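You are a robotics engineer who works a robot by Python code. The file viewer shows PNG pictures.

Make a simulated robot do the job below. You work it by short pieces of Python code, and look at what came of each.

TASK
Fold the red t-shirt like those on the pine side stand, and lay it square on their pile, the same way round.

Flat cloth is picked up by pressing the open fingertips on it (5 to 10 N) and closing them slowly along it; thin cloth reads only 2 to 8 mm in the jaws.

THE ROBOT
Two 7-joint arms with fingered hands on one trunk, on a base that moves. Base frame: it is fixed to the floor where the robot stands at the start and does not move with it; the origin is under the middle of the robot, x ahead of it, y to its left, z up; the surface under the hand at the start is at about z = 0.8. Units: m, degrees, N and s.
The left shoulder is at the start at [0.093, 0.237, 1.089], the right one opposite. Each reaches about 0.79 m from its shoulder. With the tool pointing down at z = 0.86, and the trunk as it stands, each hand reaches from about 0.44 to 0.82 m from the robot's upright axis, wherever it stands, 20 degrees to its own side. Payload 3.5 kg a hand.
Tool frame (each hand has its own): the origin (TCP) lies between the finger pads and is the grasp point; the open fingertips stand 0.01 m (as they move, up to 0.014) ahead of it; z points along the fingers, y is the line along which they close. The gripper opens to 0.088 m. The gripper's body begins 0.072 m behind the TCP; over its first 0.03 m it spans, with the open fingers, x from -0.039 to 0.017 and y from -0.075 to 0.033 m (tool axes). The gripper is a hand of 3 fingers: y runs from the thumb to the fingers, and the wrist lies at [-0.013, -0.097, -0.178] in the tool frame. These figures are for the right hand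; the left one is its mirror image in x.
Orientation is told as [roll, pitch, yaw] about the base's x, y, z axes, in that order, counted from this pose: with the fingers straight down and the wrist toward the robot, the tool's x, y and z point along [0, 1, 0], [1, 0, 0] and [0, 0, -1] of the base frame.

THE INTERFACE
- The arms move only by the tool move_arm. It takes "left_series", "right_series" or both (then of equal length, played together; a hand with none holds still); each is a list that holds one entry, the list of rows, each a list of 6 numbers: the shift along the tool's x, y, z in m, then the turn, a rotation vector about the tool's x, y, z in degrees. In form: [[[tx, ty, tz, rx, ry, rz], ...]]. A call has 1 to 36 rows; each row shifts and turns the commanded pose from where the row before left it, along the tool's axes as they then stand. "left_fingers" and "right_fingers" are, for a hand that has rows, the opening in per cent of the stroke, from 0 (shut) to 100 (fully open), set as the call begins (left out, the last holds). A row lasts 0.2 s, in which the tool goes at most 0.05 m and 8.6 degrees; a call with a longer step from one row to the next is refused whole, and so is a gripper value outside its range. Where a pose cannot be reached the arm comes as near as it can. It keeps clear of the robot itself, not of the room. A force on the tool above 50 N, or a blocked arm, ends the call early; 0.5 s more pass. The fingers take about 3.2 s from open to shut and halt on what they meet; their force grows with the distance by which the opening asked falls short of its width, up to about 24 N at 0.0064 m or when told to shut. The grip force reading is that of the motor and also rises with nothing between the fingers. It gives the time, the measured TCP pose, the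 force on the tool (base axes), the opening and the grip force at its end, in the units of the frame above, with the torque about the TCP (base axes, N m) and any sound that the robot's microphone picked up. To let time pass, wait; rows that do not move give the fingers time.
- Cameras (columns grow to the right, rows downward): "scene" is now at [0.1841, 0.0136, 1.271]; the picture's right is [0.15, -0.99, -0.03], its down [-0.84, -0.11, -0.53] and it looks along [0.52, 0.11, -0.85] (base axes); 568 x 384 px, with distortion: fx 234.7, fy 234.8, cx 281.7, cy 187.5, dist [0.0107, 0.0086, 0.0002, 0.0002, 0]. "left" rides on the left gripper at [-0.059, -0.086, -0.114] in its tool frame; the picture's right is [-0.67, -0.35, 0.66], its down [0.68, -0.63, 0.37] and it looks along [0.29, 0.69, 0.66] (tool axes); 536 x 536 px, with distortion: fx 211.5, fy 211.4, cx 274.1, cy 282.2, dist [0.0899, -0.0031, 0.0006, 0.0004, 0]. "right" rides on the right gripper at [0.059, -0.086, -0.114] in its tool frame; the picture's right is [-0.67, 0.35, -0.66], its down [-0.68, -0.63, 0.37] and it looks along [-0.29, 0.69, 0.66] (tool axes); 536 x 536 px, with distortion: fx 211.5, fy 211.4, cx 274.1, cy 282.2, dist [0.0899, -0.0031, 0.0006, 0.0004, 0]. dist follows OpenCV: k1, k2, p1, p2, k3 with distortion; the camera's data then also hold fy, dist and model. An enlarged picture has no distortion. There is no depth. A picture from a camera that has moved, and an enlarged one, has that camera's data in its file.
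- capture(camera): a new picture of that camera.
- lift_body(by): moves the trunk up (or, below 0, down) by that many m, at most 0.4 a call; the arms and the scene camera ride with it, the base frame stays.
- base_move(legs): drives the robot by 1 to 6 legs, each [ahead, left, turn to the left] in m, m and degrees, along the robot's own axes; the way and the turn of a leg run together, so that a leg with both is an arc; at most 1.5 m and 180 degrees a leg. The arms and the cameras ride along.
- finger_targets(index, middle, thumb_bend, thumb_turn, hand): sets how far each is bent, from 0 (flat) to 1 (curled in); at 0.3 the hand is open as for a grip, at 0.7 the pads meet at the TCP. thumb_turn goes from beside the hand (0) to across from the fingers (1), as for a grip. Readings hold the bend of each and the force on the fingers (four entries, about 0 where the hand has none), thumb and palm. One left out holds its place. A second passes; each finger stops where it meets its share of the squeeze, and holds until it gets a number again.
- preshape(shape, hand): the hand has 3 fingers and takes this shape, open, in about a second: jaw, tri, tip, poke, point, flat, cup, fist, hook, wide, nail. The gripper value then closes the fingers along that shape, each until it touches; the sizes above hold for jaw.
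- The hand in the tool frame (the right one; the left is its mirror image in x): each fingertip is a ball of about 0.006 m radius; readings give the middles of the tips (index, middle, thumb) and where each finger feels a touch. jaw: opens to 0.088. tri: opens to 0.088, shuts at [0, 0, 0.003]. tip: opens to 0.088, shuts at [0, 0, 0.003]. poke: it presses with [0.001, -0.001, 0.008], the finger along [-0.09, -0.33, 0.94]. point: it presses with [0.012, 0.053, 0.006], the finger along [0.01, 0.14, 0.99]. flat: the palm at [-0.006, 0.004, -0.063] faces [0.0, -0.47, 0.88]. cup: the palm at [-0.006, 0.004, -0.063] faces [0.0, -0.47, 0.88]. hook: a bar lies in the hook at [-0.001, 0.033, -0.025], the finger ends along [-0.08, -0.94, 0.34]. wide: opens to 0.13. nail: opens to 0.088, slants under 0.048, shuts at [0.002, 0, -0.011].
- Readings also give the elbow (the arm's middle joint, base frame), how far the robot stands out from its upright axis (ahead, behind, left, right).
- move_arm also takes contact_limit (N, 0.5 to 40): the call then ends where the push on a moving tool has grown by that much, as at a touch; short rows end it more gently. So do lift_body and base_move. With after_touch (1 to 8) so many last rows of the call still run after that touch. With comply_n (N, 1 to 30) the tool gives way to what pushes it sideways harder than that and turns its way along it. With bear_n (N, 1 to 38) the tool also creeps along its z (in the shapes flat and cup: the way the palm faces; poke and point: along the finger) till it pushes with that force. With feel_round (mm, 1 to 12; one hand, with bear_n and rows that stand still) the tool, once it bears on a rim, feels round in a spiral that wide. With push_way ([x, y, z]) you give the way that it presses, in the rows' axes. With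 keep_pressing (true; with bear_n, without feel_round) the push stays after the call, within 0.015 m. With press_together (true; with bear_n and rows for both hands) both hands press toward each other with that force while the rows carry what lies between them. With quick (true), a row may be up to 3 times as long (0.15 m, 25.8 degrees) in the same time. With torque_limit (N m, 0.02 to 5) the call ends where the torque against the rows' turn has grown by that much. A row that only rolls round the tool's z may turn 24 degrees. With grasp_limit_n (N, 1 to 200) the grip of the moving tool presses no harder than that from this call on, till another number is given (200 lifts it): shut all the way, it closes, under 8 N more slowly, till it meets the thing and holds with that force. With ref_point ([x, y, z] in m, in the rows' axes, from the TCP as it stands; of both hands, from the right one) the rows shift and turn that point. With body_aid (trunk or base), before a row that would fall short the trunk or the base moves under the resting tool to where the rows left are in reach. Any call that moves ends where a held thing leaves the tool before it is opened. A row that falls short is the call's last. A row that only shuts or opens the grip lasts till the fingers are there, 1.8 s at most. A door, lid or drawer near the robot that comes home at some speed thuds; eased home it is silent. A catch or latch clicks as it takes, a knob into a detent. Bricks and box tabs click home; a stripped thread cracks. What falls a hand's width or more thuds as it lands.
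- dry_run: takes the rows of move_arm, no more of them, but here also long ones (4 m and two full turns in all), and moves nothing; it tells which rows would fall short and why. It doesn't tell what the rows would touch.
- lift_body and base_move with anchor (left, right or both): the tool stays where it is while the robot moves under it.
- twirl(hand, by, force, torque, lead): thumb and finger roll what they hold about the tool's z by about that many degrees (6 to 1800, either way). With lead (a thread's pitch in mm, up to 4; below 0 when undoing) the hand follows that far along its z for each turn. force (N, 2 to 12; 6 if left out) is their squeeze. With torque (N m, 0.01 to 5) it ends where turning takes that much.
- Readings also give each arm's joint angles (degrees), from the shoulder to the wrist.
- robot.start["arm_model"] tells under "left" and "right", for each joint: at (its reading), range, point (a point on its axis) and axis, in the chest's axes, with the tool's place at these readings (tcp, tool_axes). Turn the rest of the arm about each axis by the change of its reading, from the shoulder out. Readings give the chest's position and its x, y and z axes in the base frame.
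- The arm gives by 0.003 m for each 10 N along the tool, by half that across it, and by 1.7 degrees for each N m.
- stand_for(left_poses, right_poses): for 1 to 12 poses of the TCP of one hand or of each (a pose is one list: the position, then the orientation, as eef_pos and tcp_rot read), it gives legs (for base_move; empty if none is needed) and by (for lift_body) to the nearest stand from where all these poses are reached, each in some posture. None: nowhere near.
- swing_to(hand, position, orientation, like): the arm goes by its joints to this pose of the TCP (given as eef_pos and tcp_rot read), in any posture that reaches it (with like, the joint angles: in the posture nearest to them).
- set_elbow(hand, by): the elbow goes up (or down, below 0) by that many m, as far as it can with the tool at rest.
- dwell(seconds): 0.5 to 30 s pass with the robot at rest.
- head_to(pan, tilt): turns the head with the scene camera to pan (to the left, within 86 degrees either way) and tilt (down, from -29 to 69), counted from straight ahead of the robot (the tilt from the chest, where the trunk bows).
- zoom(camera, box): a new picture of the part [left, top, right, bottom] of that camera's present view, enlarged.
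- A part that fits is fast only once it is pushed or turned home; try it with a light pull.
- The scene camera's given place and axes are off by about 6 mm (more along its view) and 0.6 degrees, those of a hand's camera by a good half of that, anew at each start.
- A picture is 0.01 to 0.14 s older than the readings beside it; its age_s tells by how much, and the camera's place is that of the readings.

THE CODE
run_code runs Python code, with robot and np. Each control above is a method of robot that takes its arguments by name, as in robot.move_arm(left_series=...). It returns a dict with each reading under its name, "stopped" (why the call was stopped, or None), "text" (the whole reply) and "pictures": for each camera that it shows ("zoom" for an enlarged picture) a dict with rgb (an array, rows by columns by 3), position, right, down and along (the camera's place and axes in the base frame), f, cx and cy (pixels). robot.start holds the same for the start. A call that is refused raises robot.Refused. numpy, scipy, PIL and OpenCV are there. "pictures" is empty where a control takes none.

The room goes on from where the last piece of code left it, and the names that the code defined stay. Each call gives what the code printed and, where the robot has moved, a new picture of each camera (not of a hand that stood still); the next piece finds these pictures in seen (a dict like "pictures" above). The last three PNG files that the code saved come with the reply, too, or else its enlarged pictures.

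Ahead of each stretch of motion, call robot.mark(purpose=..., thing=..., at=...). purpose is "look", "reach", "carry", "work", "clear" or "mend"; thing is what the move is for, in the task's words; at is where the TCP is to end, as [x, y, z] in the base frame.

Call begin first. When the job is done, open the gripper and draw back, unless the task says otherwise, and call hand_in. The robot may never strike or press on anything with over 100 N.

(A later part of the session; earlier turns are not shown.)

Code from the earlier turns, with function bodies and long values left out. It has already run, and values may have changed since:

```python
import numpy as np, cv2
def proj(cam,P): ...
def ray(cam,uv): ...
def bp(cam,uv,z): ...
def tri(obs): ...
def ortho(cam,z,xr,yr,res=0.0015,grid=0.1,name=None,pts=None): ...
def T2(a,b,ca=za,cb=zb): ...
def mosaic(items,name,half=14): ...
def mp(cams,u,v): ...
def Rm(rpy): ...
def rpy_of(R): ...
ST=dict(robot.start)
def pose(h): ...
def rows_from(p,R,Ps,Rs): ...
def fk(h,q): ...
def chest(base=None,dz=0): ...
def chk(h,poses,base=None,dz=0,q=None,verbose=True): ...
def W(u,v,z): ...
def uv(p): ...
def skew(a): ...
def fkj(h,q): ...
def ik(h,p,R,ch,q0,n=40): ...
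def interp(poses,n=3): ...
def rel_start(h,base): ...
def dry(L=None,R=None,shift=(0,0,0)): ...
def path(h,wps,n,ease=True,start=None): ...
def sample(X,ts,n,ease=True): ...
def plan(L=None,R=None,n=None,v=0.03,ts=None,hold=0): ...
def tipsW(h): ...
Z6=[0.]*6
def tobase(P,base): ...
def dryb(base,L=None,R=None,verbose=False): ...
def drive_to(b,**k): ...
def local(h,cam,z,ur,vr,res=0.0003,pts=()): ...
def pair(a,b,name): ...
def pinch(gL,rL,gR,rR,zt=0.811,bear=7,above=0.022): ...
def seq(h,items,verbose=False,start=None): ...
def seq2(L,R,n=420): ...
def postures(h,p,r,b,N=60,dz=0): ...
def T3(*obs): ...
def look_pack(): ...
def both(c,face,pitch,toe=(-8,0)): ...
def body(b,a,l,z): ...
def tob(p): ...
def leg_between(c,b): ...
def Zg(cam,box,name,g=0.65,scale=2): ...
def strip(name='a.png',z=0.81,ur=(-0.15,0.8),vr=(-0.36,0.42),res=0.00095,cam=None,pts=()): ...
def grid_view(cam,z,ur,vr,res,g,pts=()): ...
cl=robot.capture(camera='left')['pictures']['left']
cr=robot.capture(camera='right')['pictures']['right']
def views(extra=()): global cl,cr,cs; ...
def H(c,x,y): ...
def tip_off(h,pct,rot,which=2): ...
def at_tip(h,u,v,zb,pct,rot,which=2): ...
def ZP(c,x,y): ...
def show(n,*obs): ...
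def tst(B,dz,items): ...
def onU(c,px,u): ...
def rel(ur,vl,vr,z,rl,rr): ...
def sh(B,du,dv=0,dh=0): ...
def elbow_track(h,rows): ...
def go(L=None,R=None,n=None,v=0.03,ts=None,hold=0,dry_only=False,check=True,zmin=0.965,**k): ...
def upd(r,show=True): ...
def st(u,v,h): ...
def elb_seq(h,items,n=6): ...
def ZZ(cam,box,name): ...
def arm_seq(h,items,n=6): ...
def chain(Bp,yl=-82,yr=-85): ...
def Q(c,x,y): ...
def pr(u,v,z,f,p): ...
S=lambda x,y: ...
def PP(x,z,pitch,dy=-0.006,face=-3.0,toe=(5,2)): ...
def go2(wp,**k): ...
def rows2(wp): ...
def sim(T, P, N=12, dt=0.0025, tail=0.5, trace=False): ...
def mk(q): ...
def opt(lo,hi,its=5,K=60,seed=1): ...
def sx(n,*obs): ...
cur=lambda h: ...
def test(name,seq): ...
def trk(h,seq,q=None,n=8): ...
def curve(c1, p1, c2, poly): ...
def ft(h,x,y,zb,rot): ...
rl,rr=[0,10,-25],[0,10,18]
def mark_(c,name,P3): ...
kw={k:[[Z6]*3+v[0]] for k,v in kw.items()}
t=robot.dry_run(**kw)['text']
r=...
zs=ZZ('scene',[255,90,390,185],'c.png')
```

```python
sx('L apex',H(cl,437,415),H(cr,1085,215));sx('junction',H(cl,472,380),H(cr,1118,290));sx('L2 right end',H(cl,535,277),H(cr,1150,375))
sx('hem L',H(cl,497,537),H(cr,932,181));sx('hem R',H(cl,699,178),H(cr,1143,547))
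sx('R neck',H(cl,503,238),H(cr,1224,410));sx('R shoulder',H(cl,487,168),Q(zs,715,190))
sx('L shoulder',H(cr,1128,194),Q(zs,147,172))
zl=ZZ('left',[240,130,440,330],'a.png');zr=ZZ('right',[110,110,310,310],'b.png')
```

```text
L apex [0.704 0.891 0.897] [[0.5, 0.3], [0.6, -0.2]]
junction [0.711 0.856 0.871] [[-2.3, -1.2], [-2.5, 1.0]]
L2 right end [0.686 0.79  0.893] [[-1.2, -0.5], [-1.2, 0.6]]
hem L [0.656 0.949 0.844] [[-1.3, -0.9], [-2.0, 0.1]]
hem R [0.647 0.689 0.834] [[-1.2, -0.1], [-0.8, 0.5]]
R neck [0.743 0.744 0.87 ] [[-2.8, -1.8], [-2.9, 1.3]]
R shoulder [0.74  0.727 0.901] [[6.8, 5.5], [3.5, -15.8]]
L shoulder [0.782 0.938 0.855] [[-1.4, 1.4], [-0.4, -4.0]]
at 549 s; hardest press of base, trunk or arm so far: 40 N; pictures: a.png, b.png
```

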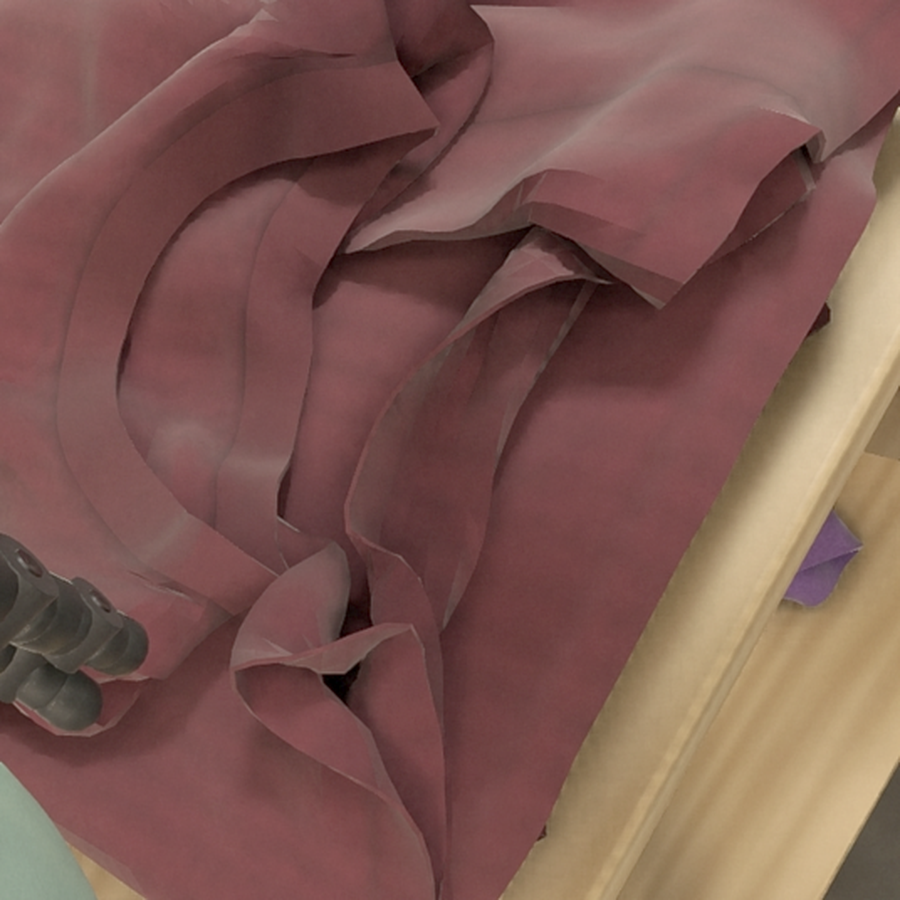

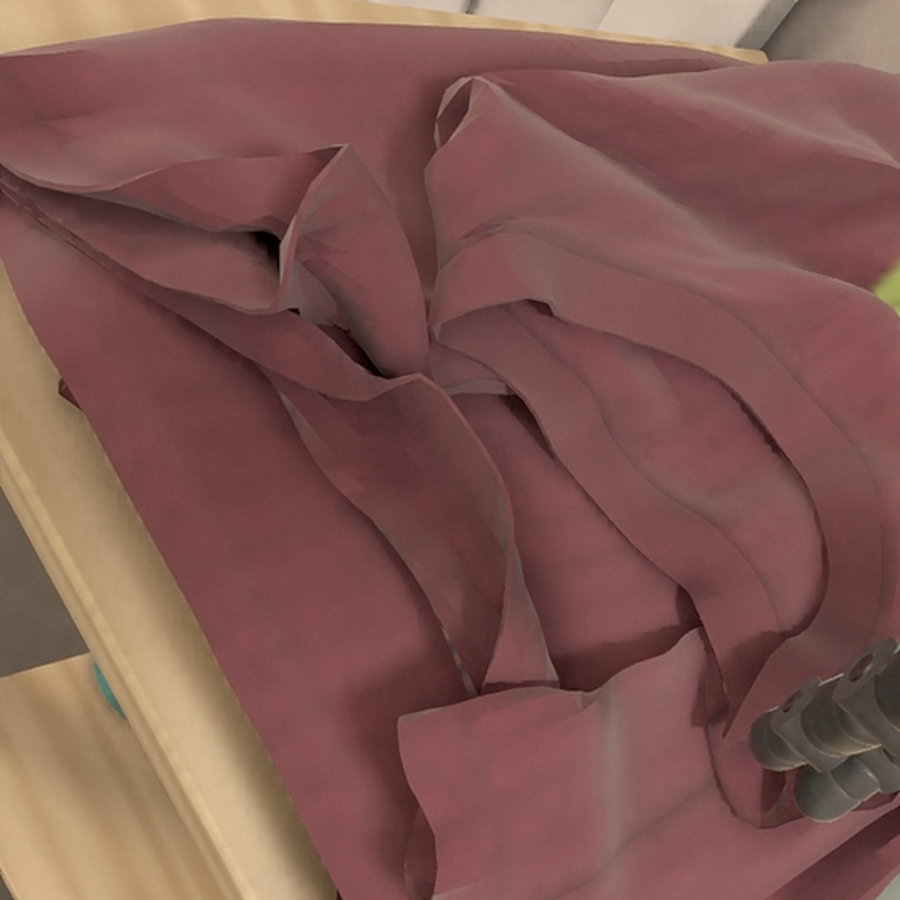

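```python
TIPS={h:np.array(ST[h+'_fingertips']) for h in ('left','right')}
Lp=[ft('left',x,y,z,rl) for x,y,z in ((0.738,0.884,0.905),(0.738,0.882,0.853),(0.70,0.880,0.849),(0.64,0.880,0.846),(0.625,0.884,0.88))]
Rp=[ft('right',x,y,z,rr) for x,y,z in ((0.729,0.812,0.905),(0.729,0.815,0.847),(0.695,0.815,0.844),(0.635,0.812,0.842),(0.62,0.808,0.88))]
robot.mark(purpose='work',thing='red t-shirt: smooth the inner hem layers',at=Lp[-1][0].tolist())
r=go(L=Lp,R=Rp,v=0.012,zmin=0.92)
views();zs=ZZ('scene',[255,90,390,185],'c.png')
```

```text
elbow left now [0.487, 1.214, 1.214] lowest [0.518 1.176 1.169] end [0.496 1.2   1.21 ]
  elbow right now [0.426, 0.51, 1.281] lowest [0.48  0.593 1.232] end [0.438 0.58  1.298]
t 554.5 stopped None base [0.125, 0.8625, -3.5]
  left [0.5807, 0.9025, 0.8979] [-0.4, 9.9, -25.0] F [-0.4, 0.6, -1.7] w 0.086 gf 0.0 ff [0.0, 0.0, 0.0, 0.0, 0.0, 0.1]
  right [0.5734, 0.7953, 0.8977] [0.0, 9.9, 18.2] F [0.8, -0.1, -0.1] w 0.0821 gf 0.2 ff [0.0, 0.1, 0.0, 0.1, 0.0, 0.1]
  elbows [0.494, 1.202, 1.212] [0.442, 0.566, 1.289]
at 555 s; hardest press of base, trunk or arm so far: 40 N; pictures: scene, right, left, s.png, h.png, c.png
```

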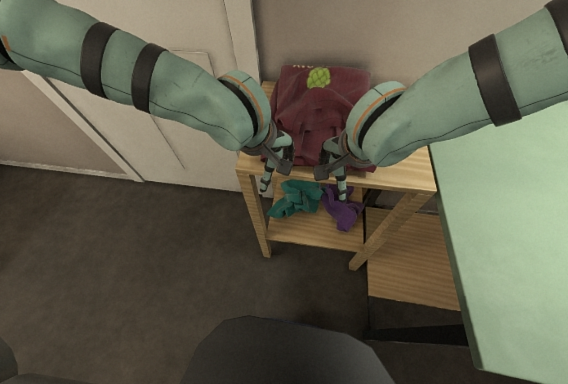

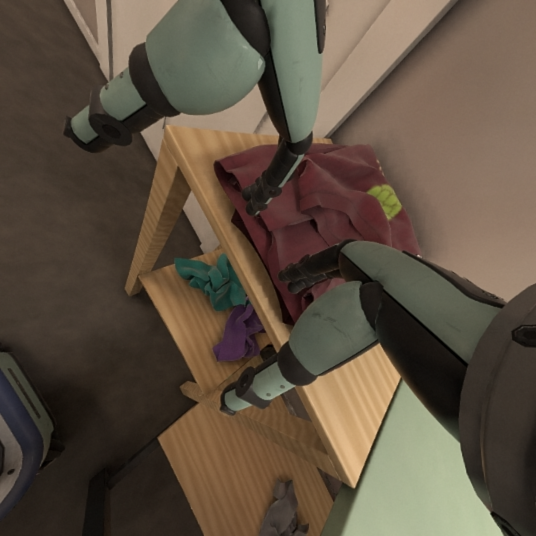

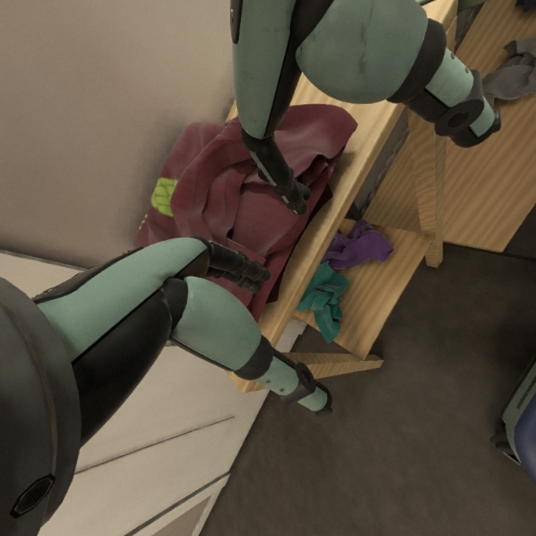

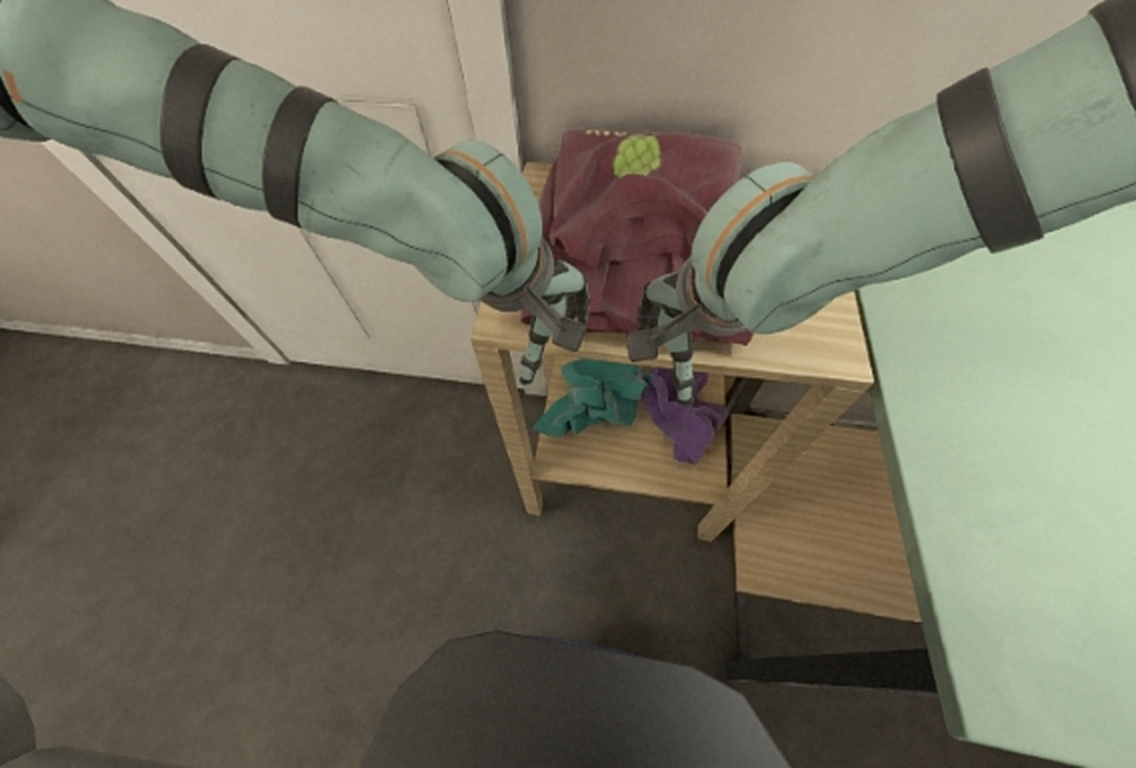

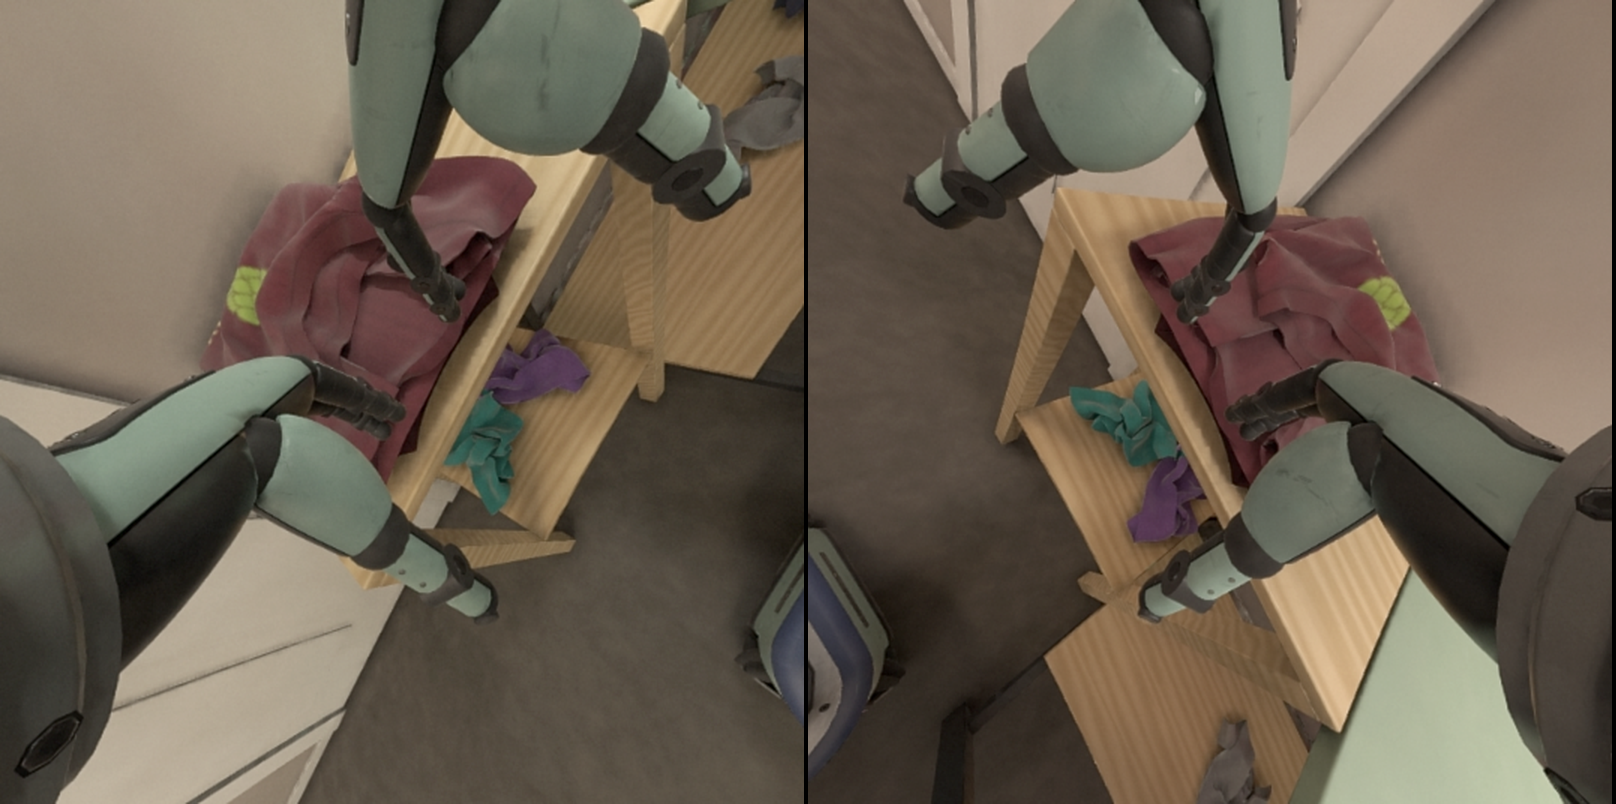

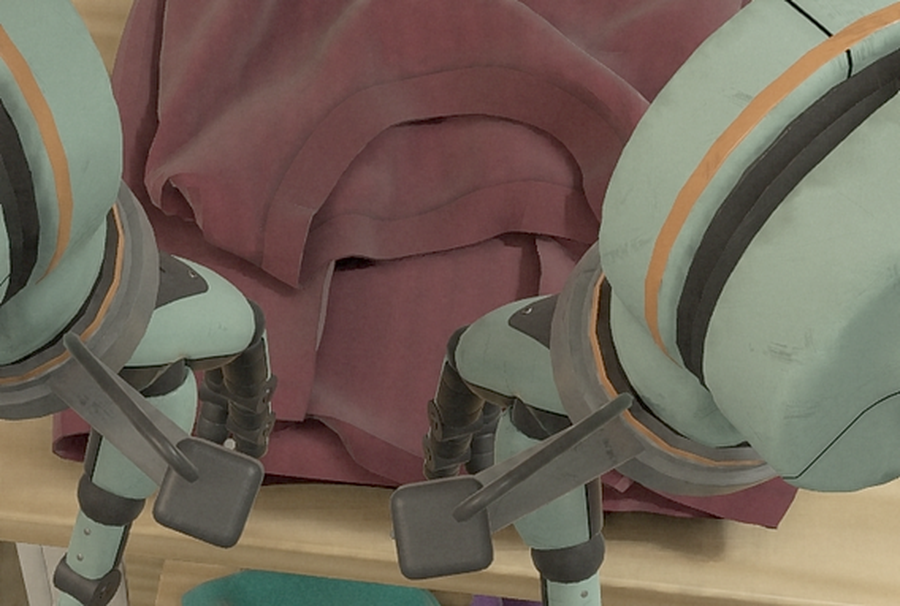

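```python
robot.mark(purpose='reach',thing='red t-shirt: shoulders of the top half',at=[0.70,0.915,0.905])
L=[([0.63,0.915,0.925],[0,-15,-18]),([0.695,0.915,0.91],[0,-45,-8])];R=[([0.622,0.75,0.925],[0,-15,10]),([0.69,0.728,0.915],[0,-45,2])]
r=go(L=L,R=R,v=0.02,zmin=0.93,left_fingers=42,right_fingers=42)
views();zl=ZZ('left',[230,200,470,440],'a.png');zr=ZZ('right',[70,200,310,440],'b.png');zs=ZZ('scene',[255,55,390,185],'c.png')
```

```text
elbow left now [0.494, 1.202, 1.212] lowest [0.514 1.207 1.104] end [0.514 1.207 1.104]
  elbow right now [0.442, 0.566, 1.289] lowest [0.476 0.505 1.174] end [0.476 0.505 1.174]
t 557.5 stopped None base [0.125, 0.8625, -3.5]
  left [0.694, 0.9141, 0.9108] [0.2, -45.1, -8.4] F [-0.9, 0.6, -1.4] w 0.0375 gf 0.0 ff [0.1, 0.1, 0.1, 0.0, 0.0, 0.0]
  right [0.6886, 0.7272, 0.9148] [0.5, -44.9, 1.4] F [-0.3, -0.2, -0.9] w 0.0368 gf 0.1 ff [0.0, 0.1, 0.0, 0.0, 0.1, 0.0]
  elbows [0.514, 1.207, 1.107] [0.466, 0.47, 1.134]
at 558 s; hardest press of base, trunk or arm so far: 40 N; pictures: scene, right, left, a.png, b.png, c.png
```

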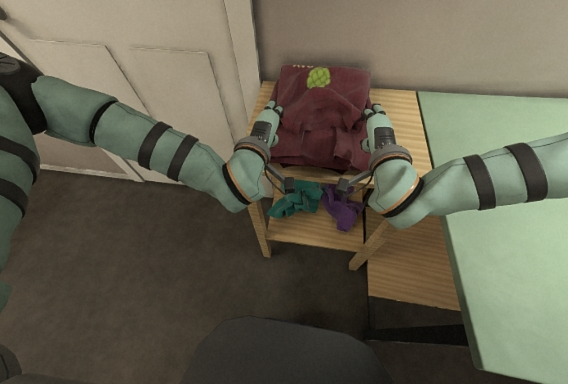

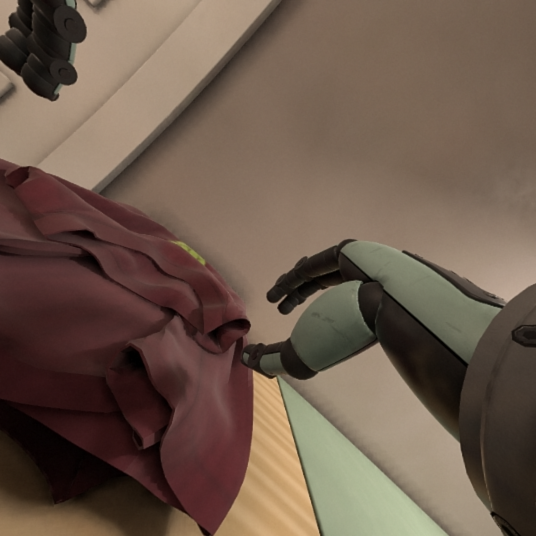

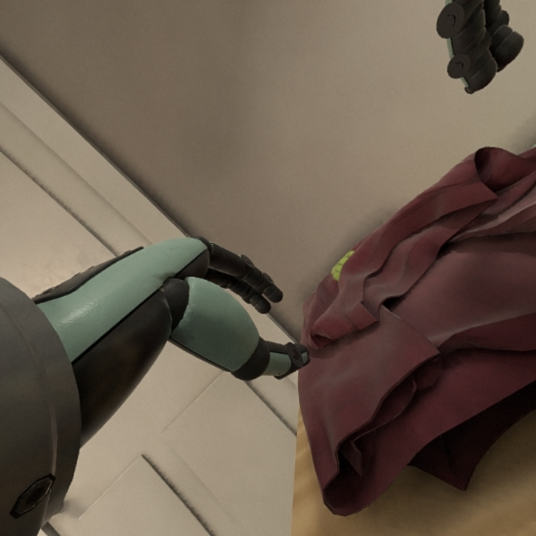

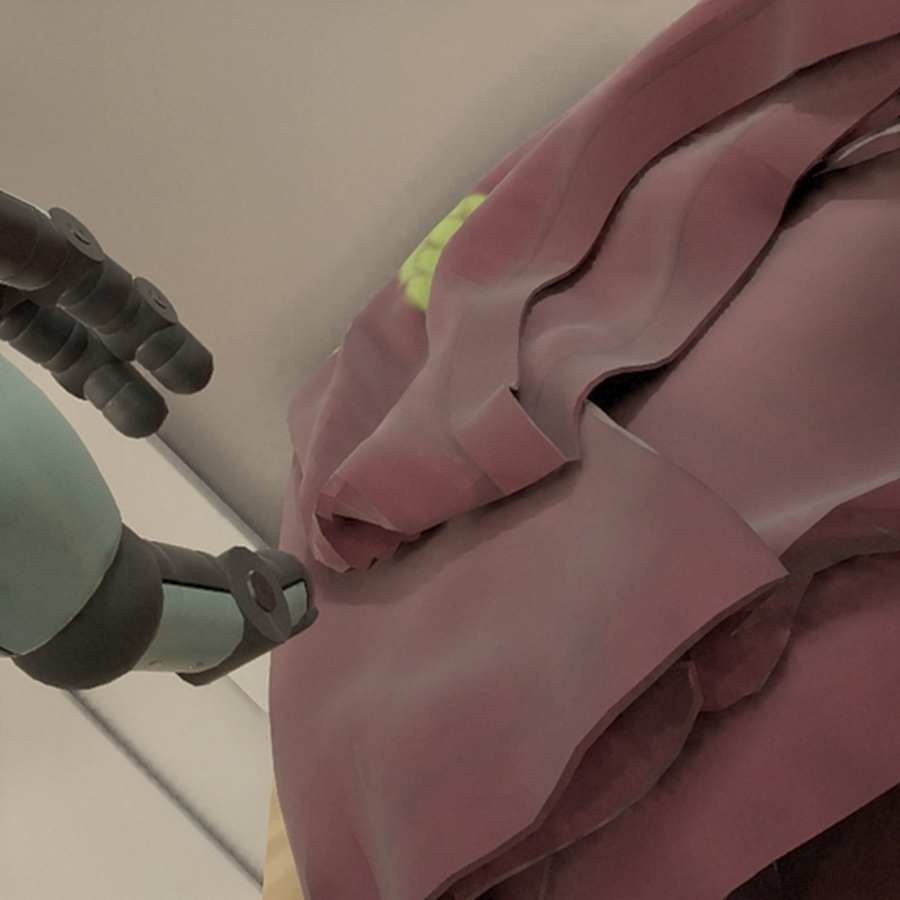

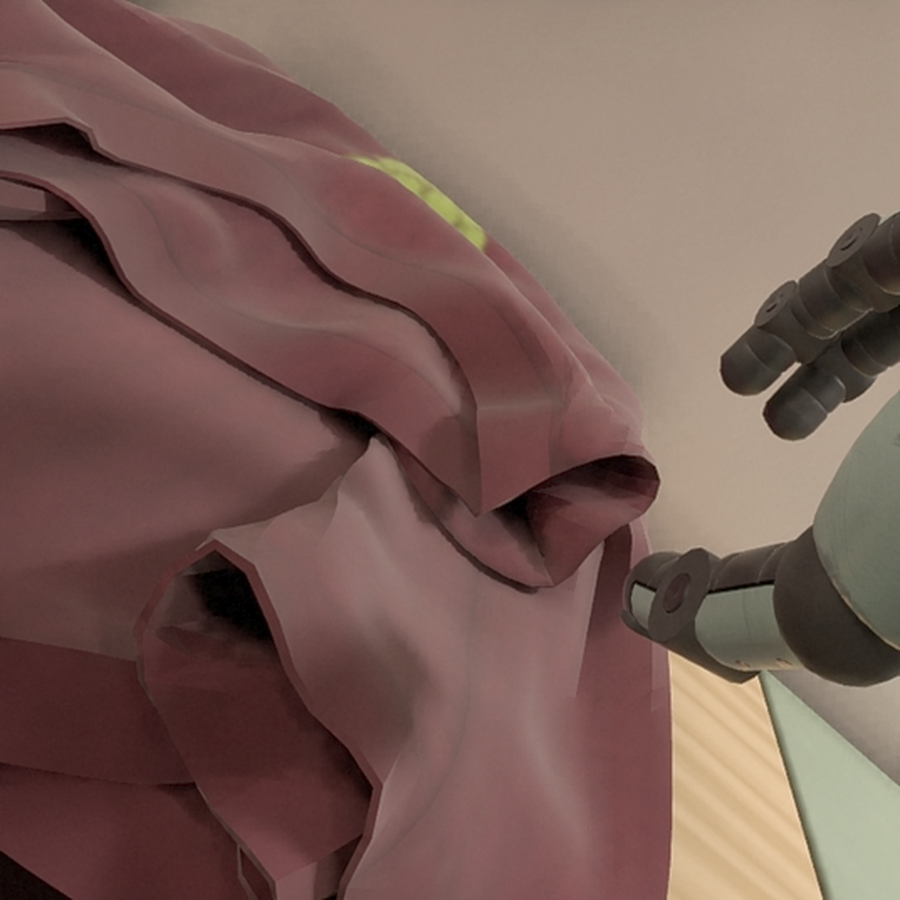

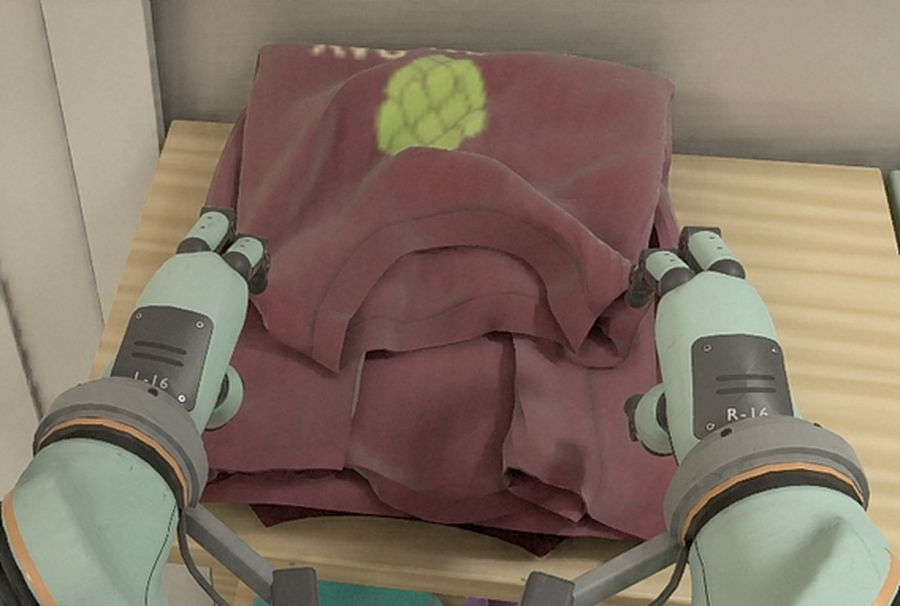

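```python
zl2=ZZ('left',[436,120,536,240],'a.png');zr2=ZZ('right',[0,150,110,280],'b.png')
def SB(c,x,y): return Q(c,x+22*135/125*0+21,y-16)   # scene zoom with its known bias taken out
sx('L neck',Q(zl,578,460),SB(zs,337,371));sx('R neck',Q(zr,480,515),SB(zs,576,353));sx('R flap edge',Q(zr,545,587),SB(zs,615,367))
print(np.round(tipsW('left'),3),np.round(tipsW('right'),3))
```

```text
L neck [0.741 0.863 0.847] [[-0.6, 0.3], [0.3, 0.1]]
R neck [0.751 0.74  0.857] [[0.7, 0.4], [-0.5, -0.0]]
R flap edge [0.741 0.72  0.857] [[-2.2, -2.3], [1.6, 0.4]]
[[0.712 0.906 0.926]
 [0.715 0.921 0.927]
 [0.679 0.917 0.892]] [[0.709 0.733 0.93 ]
 [0.708 0.718 0.93 ]
 [0.673 0.727 0.896]]
at 558 s; hardest press of base, trunk or arm so far: 40 N; pictures: a.png, b.png
```

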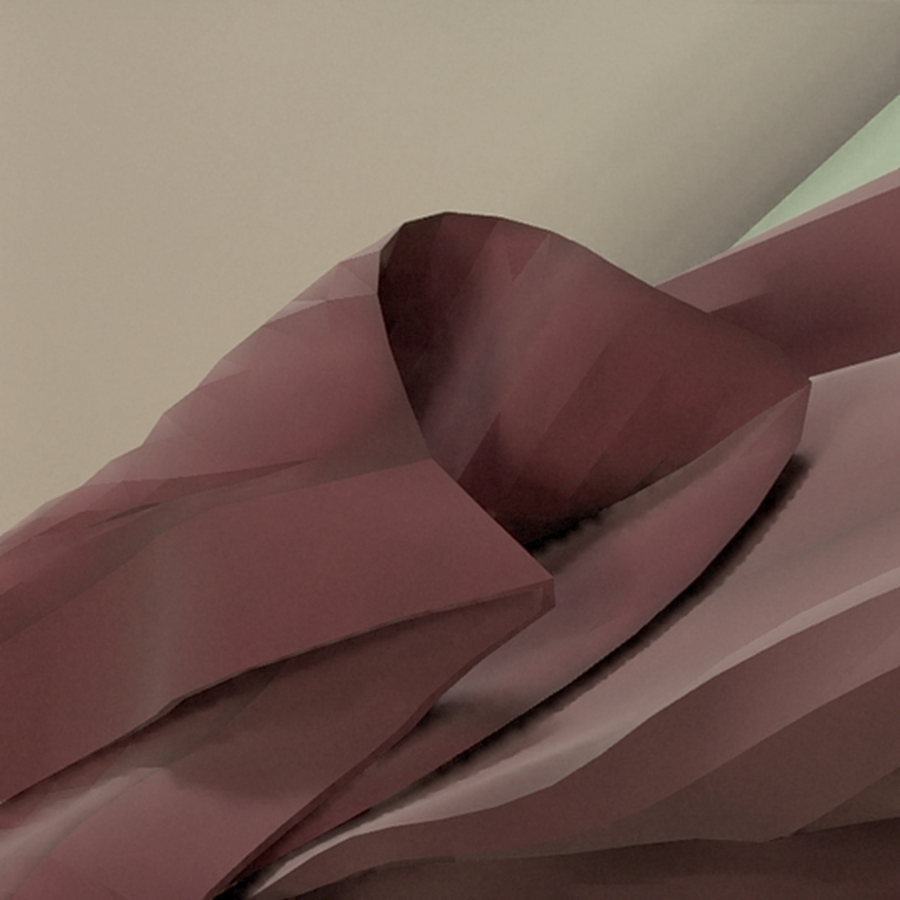

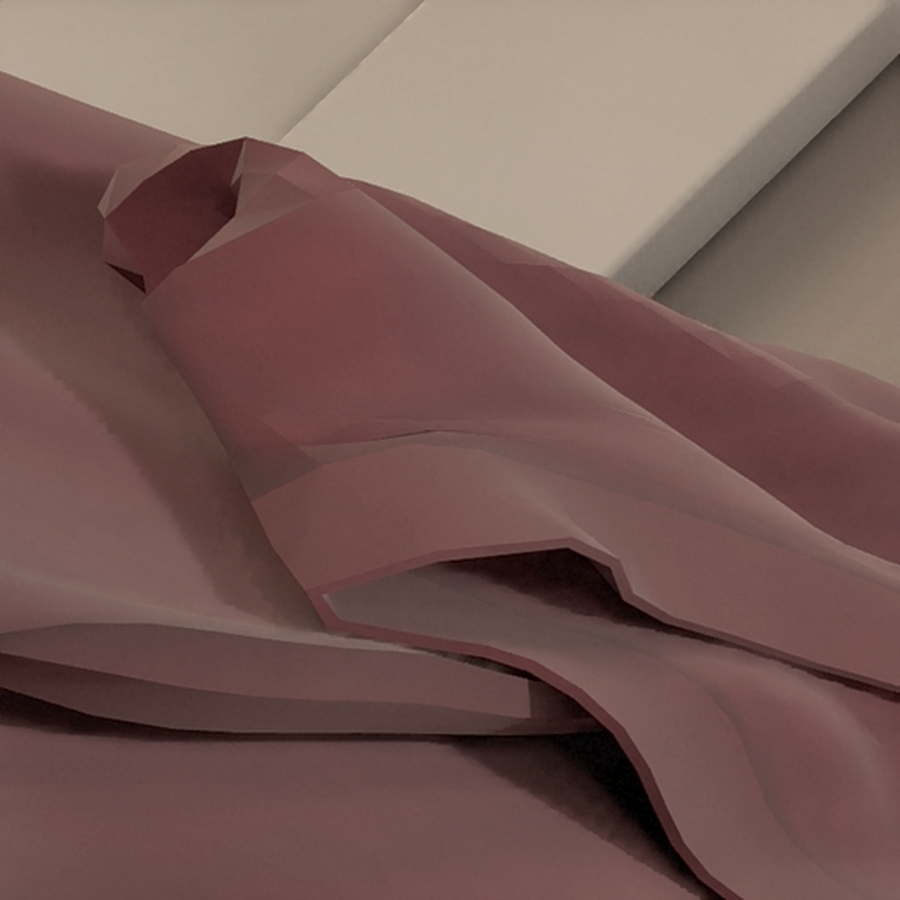

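```python
sx('L neck low',Q(zl,578,460),Q(zr2,330,628));sx('L neck top',Q(zl,512,387),Q(zr2,572,540));sx('L seam',Q(zl,503,495),Q(zr2,250,500));sx('L edge',Q(zl,415,537),Q(zr2,143,298))
sx('L loop top',Q(zl,330,480),Q(zr2,245,138));sx('L loop out',Q(zl,318,560),Q(zr2,100,208))
sx('R neck',Q(zr,480,515),Q(zl2,553,590));sx('R seam',Q(zr,551,475),Q(zl2,430,458));sx('R loop top',Q(zr,648,458),Q(zl2,400,225));sx('R flap edge',Q(zr,548,585),Q(zl2,808,385))
```

```text
L neck low [0.727 0.864 0.853] [[-0.9, -0.7], [-1.9, 1.4]]
L neck top [0.743 0.862 0.869] [[-1.0, -0.9], [-2.2, 1.8]]
L seam [0.736 0.881 0.854] [[-0.2, -0.2], [-0.4, 0.3]]
L edge [0.742 0.903 0.859] [[-2.3, -2.3], [-6.6, 4.4]]
L loop top [0.745 0.908 0.88 ] [[2.2, 2.0], [5.7, -4.8]]
L loop out [0.774 0.931 0.857] [[5.3, 4.7], [13.4, -11.7]]
R neck [0.739 0.743 0.861] [[-0.6, 0.7], [-2.4, -1.2]]
R seam [0.748 0.736 0.877] [[-0.6, 0.7], [-2.3, -1.3]]
R loop top [0.75  0.72  0.896] [[-0.4, 0.4], [-1.5, -0.9]]
R flap edge [0.731 0.721 0.862] [[-0.2, 0.2], [-0.9, -0.4]]
at 558 s; hardest press of base, trunk or arm so far: 40 N; pictures: none, as the robot has not moved
```

```python
robot.mark(purpose='reach',thing='red t-shirt: pinch the shoulders of the top half',at=[0.757,0.899,0.869])
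r=go(L=[([0.75,0.90,0.905],[0,-24,-8]),([0.757,0.899,0.869],[0,-20,-8])],R=[([0.742,0.725,0.915],[0,-24,2]),([0.749,0.724,0.876],[0,-20,2])],v=0.012,zmin=0.93)
if r is not None:
    r=upd(robot.move_arm(left_series=[[Z6]],right_series=[[Z6]],left_fingers=0,right_fingers=0))
    if min(r['left_grip_force'],r['right_grip_force'])>15:
        robot.mark(purpose='work',thing='red t-shirt: draw the top half out straight',at=[0.72,0.912,0.905])
        r=go(L=[([0.745,0.902,0.895],[0,-25,-8]),([0.72,0.912,0.905],[0,-32,-6])],R=[([0.737,0.725,0.90],[0,-25,2]),([0.711,0.727,0.905],[0,-32,0])],v=0.009,zmin=0.93)
views();zs=ZZ('scene',[255,55,390,185],'c.png')
```

```text
elbow left now [0.514, 1.207, 1.107] lowest [0.515 1.203 1.118] end [0.524 1.17  1.142]
  elbow right now [0.466, 0.47, 1.134] lowest [0.467 0.473 1.143] end [0.476 0.502 1.171]
t 560.0 stopped None base [0.1251, 0.8625, -3.5]
  left [0.7574, 0.8996, 0.8685] [0.2, -20.2, -7.9] F [0.2, 1.2, 0.9] w 0.0375 gf 0.1 ff [0.0, 0.0, 0.0, 0.0, 0.1, 0.0]
  right [0.7501, 0.7245, 0.8759] [-0.4, -20.3, 2.4] F [-0.5, 0.7, -0.6] w 0.0368 gf 0.0 ff [0.0, 0.0, 0.0, 0.0, 0.0, 0.1]
  elbows [0.524, 1.172, 1.141] [0.474, 0.5, 1.172]
t 562.7 stopped None base [0.125, 0.8625, -3.5]
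  left [0.7575, 0.8992, 0.8686] [0.2, -20.3, -7.9] F [0.8, 1.0, 1.3] w 0.0 gf 24.5 ff [0.0, 0.1, 0.0, 0.1, 0.0, 0.1]
  right [0.7503, 0.7242, 0.8761] [-0.4, -20.3, 2.4] F [-0.6, 0.5, -0.9] w 0.0 gf 23.9 ff [0.0, 0.0, 0.0, 0.0, 0.1, 0.1]
  elbow left now [0.523, 1.172, 1.142] lowest [0.517 1.195 1.14 ] end [0.517 1.195 1.14 ]
  elbow right now [0.474, 0.5, 1.172] lowest [0.47  0.484 1.164] end [0.47  0.484 1.164]
t 564.8 stopped None base [0.1251, 0.8625, -3.5]
  left [0.7207, 0.9123, 0.9053] [0.1, -31.8, -6.0] F [0.2, 1.4, -1.0] w 0.0 gf 23.8 ff [0.1, 0.0, 0.0, 0.1, 0.0, 0.0]
  right [0.7113, 0.7271, 0.9052] [0.1, -31.8, -0.1] F [0.5, 0.4, -0.9] w 0.0 gf 3.1 ff [0.0, 0.0, 0.0, 0.1, 0.1, 0.1]
  elbows [0.515, 1.196, 1.142] [0.467, 0.483, 1.167]
at 566 s; hardest press of base, trunk or arm so far: 40 N; pictures: scene, right, left, s.png, h.png, c.png
```

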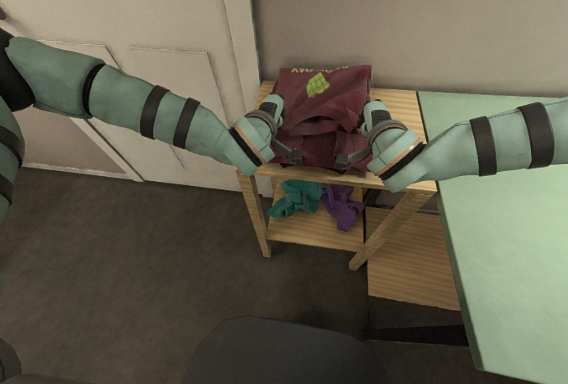

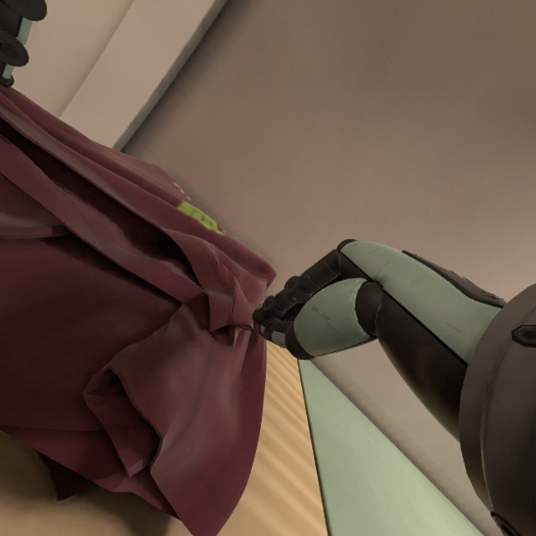

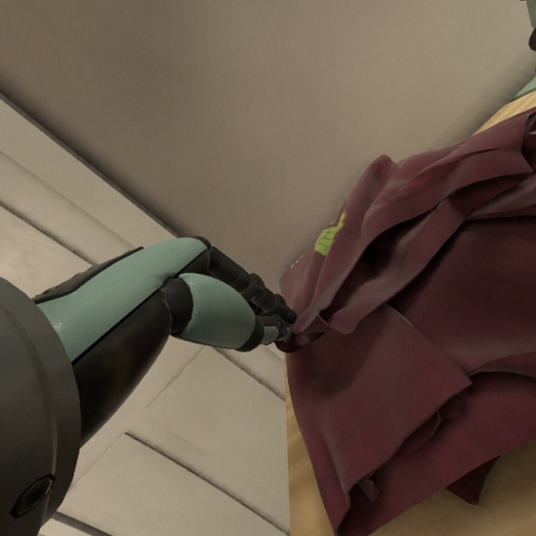

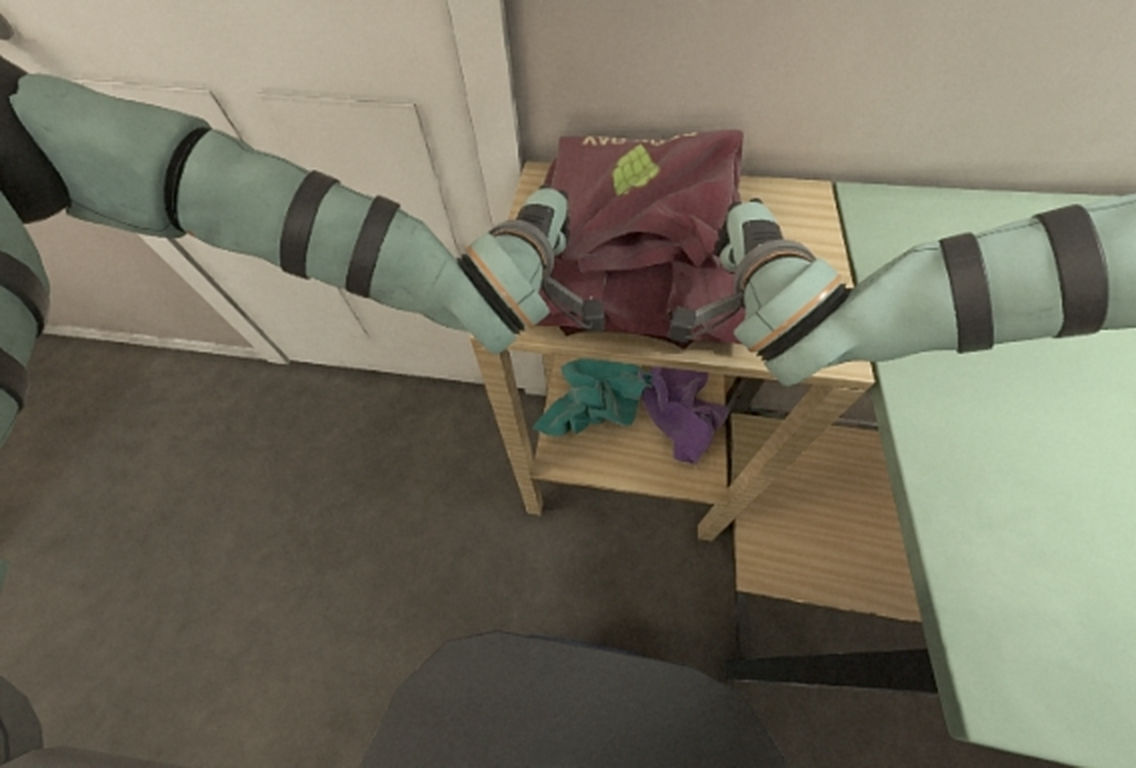

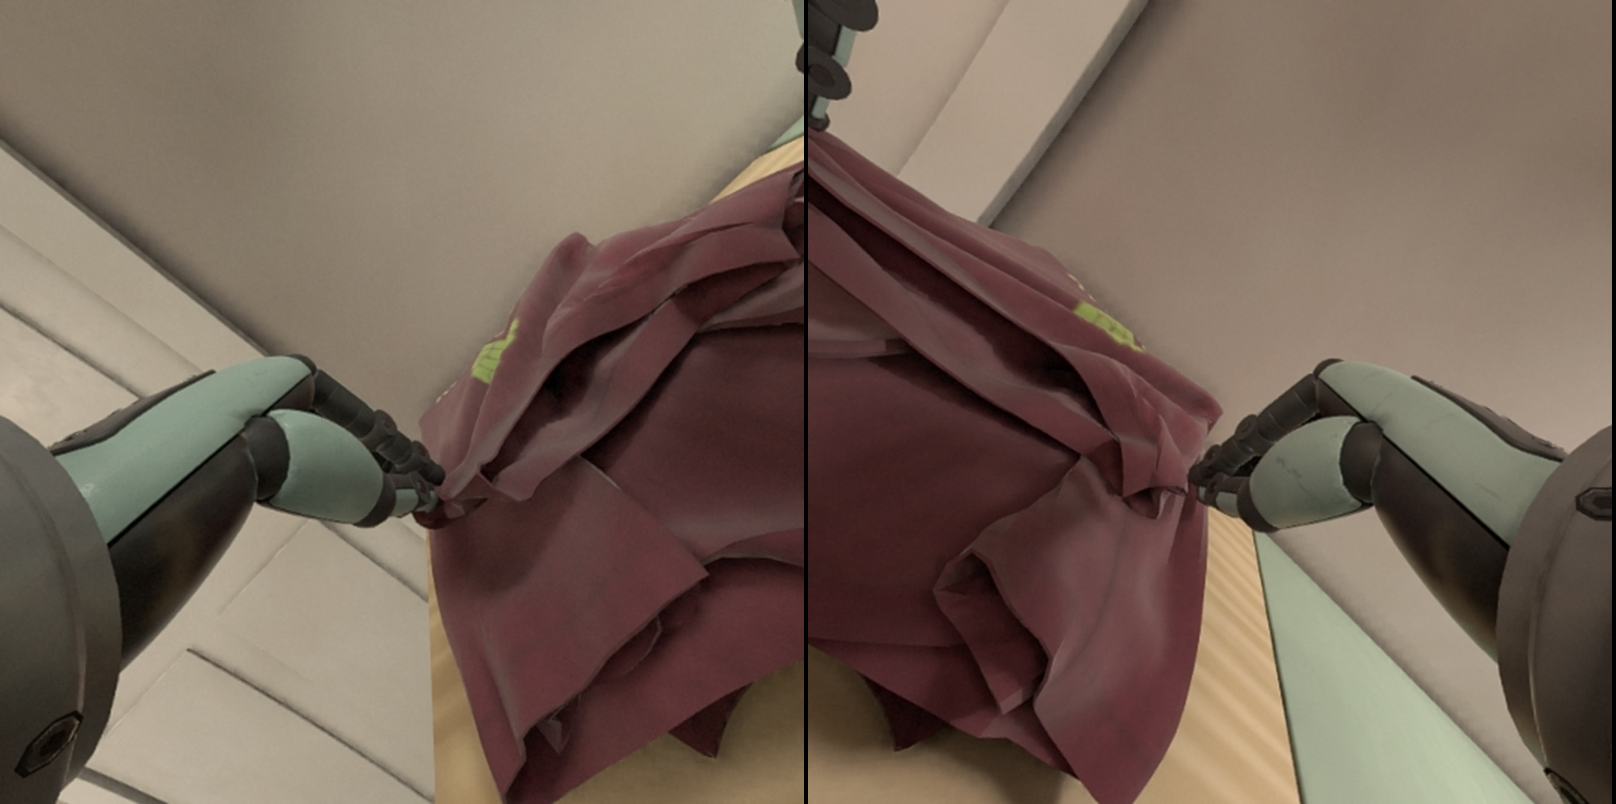

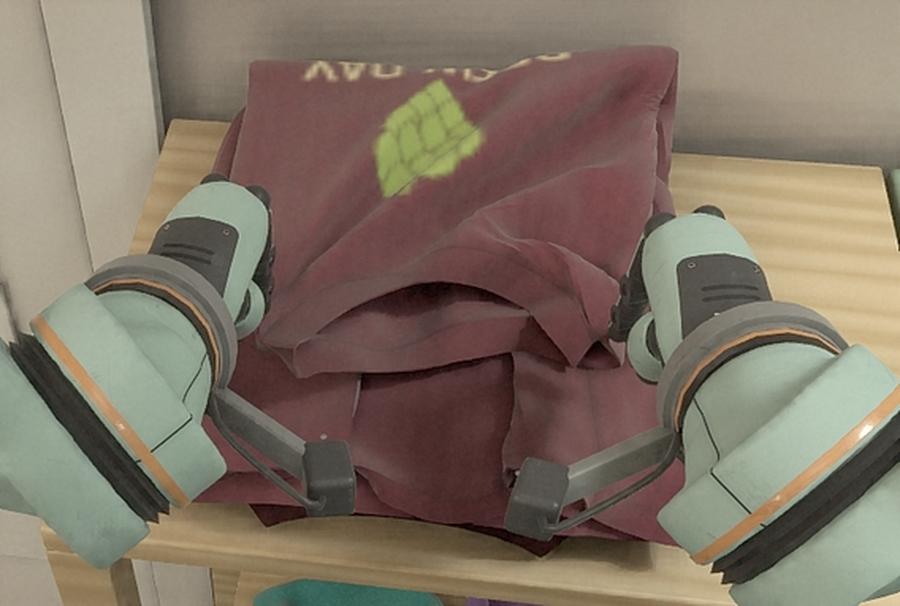

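```python
za=ZZ('scene',[265,55,385,115],'a.png');zr=ZZ('right',[150,200,310,360],'b.png');zl=ZZ('left',[260,110,536,360],'c.png')
sx('far R',H(cl,580,234),H(cr,1220,410));sx('far L',H(cl,421,418),H(cr,1040,248));sx('R neck',H(cl,798,260),H(cr,1124,497))
```

```text
far R [0.93  0.691 0.894] [[-1.0, -1.2], [-1.0, 0.8]]
far L [0.941 0.924 0.878] [[0.5, 0.4], [0.5, -0.6]]
R neck [0.735 0.742 0.857] [[-1.5, -0.7], [-0.7, 0.8]]
at 569 s; hardest press of base, trunk or arm so far: 40 N; pictures: a.png, b.png, c.png
```

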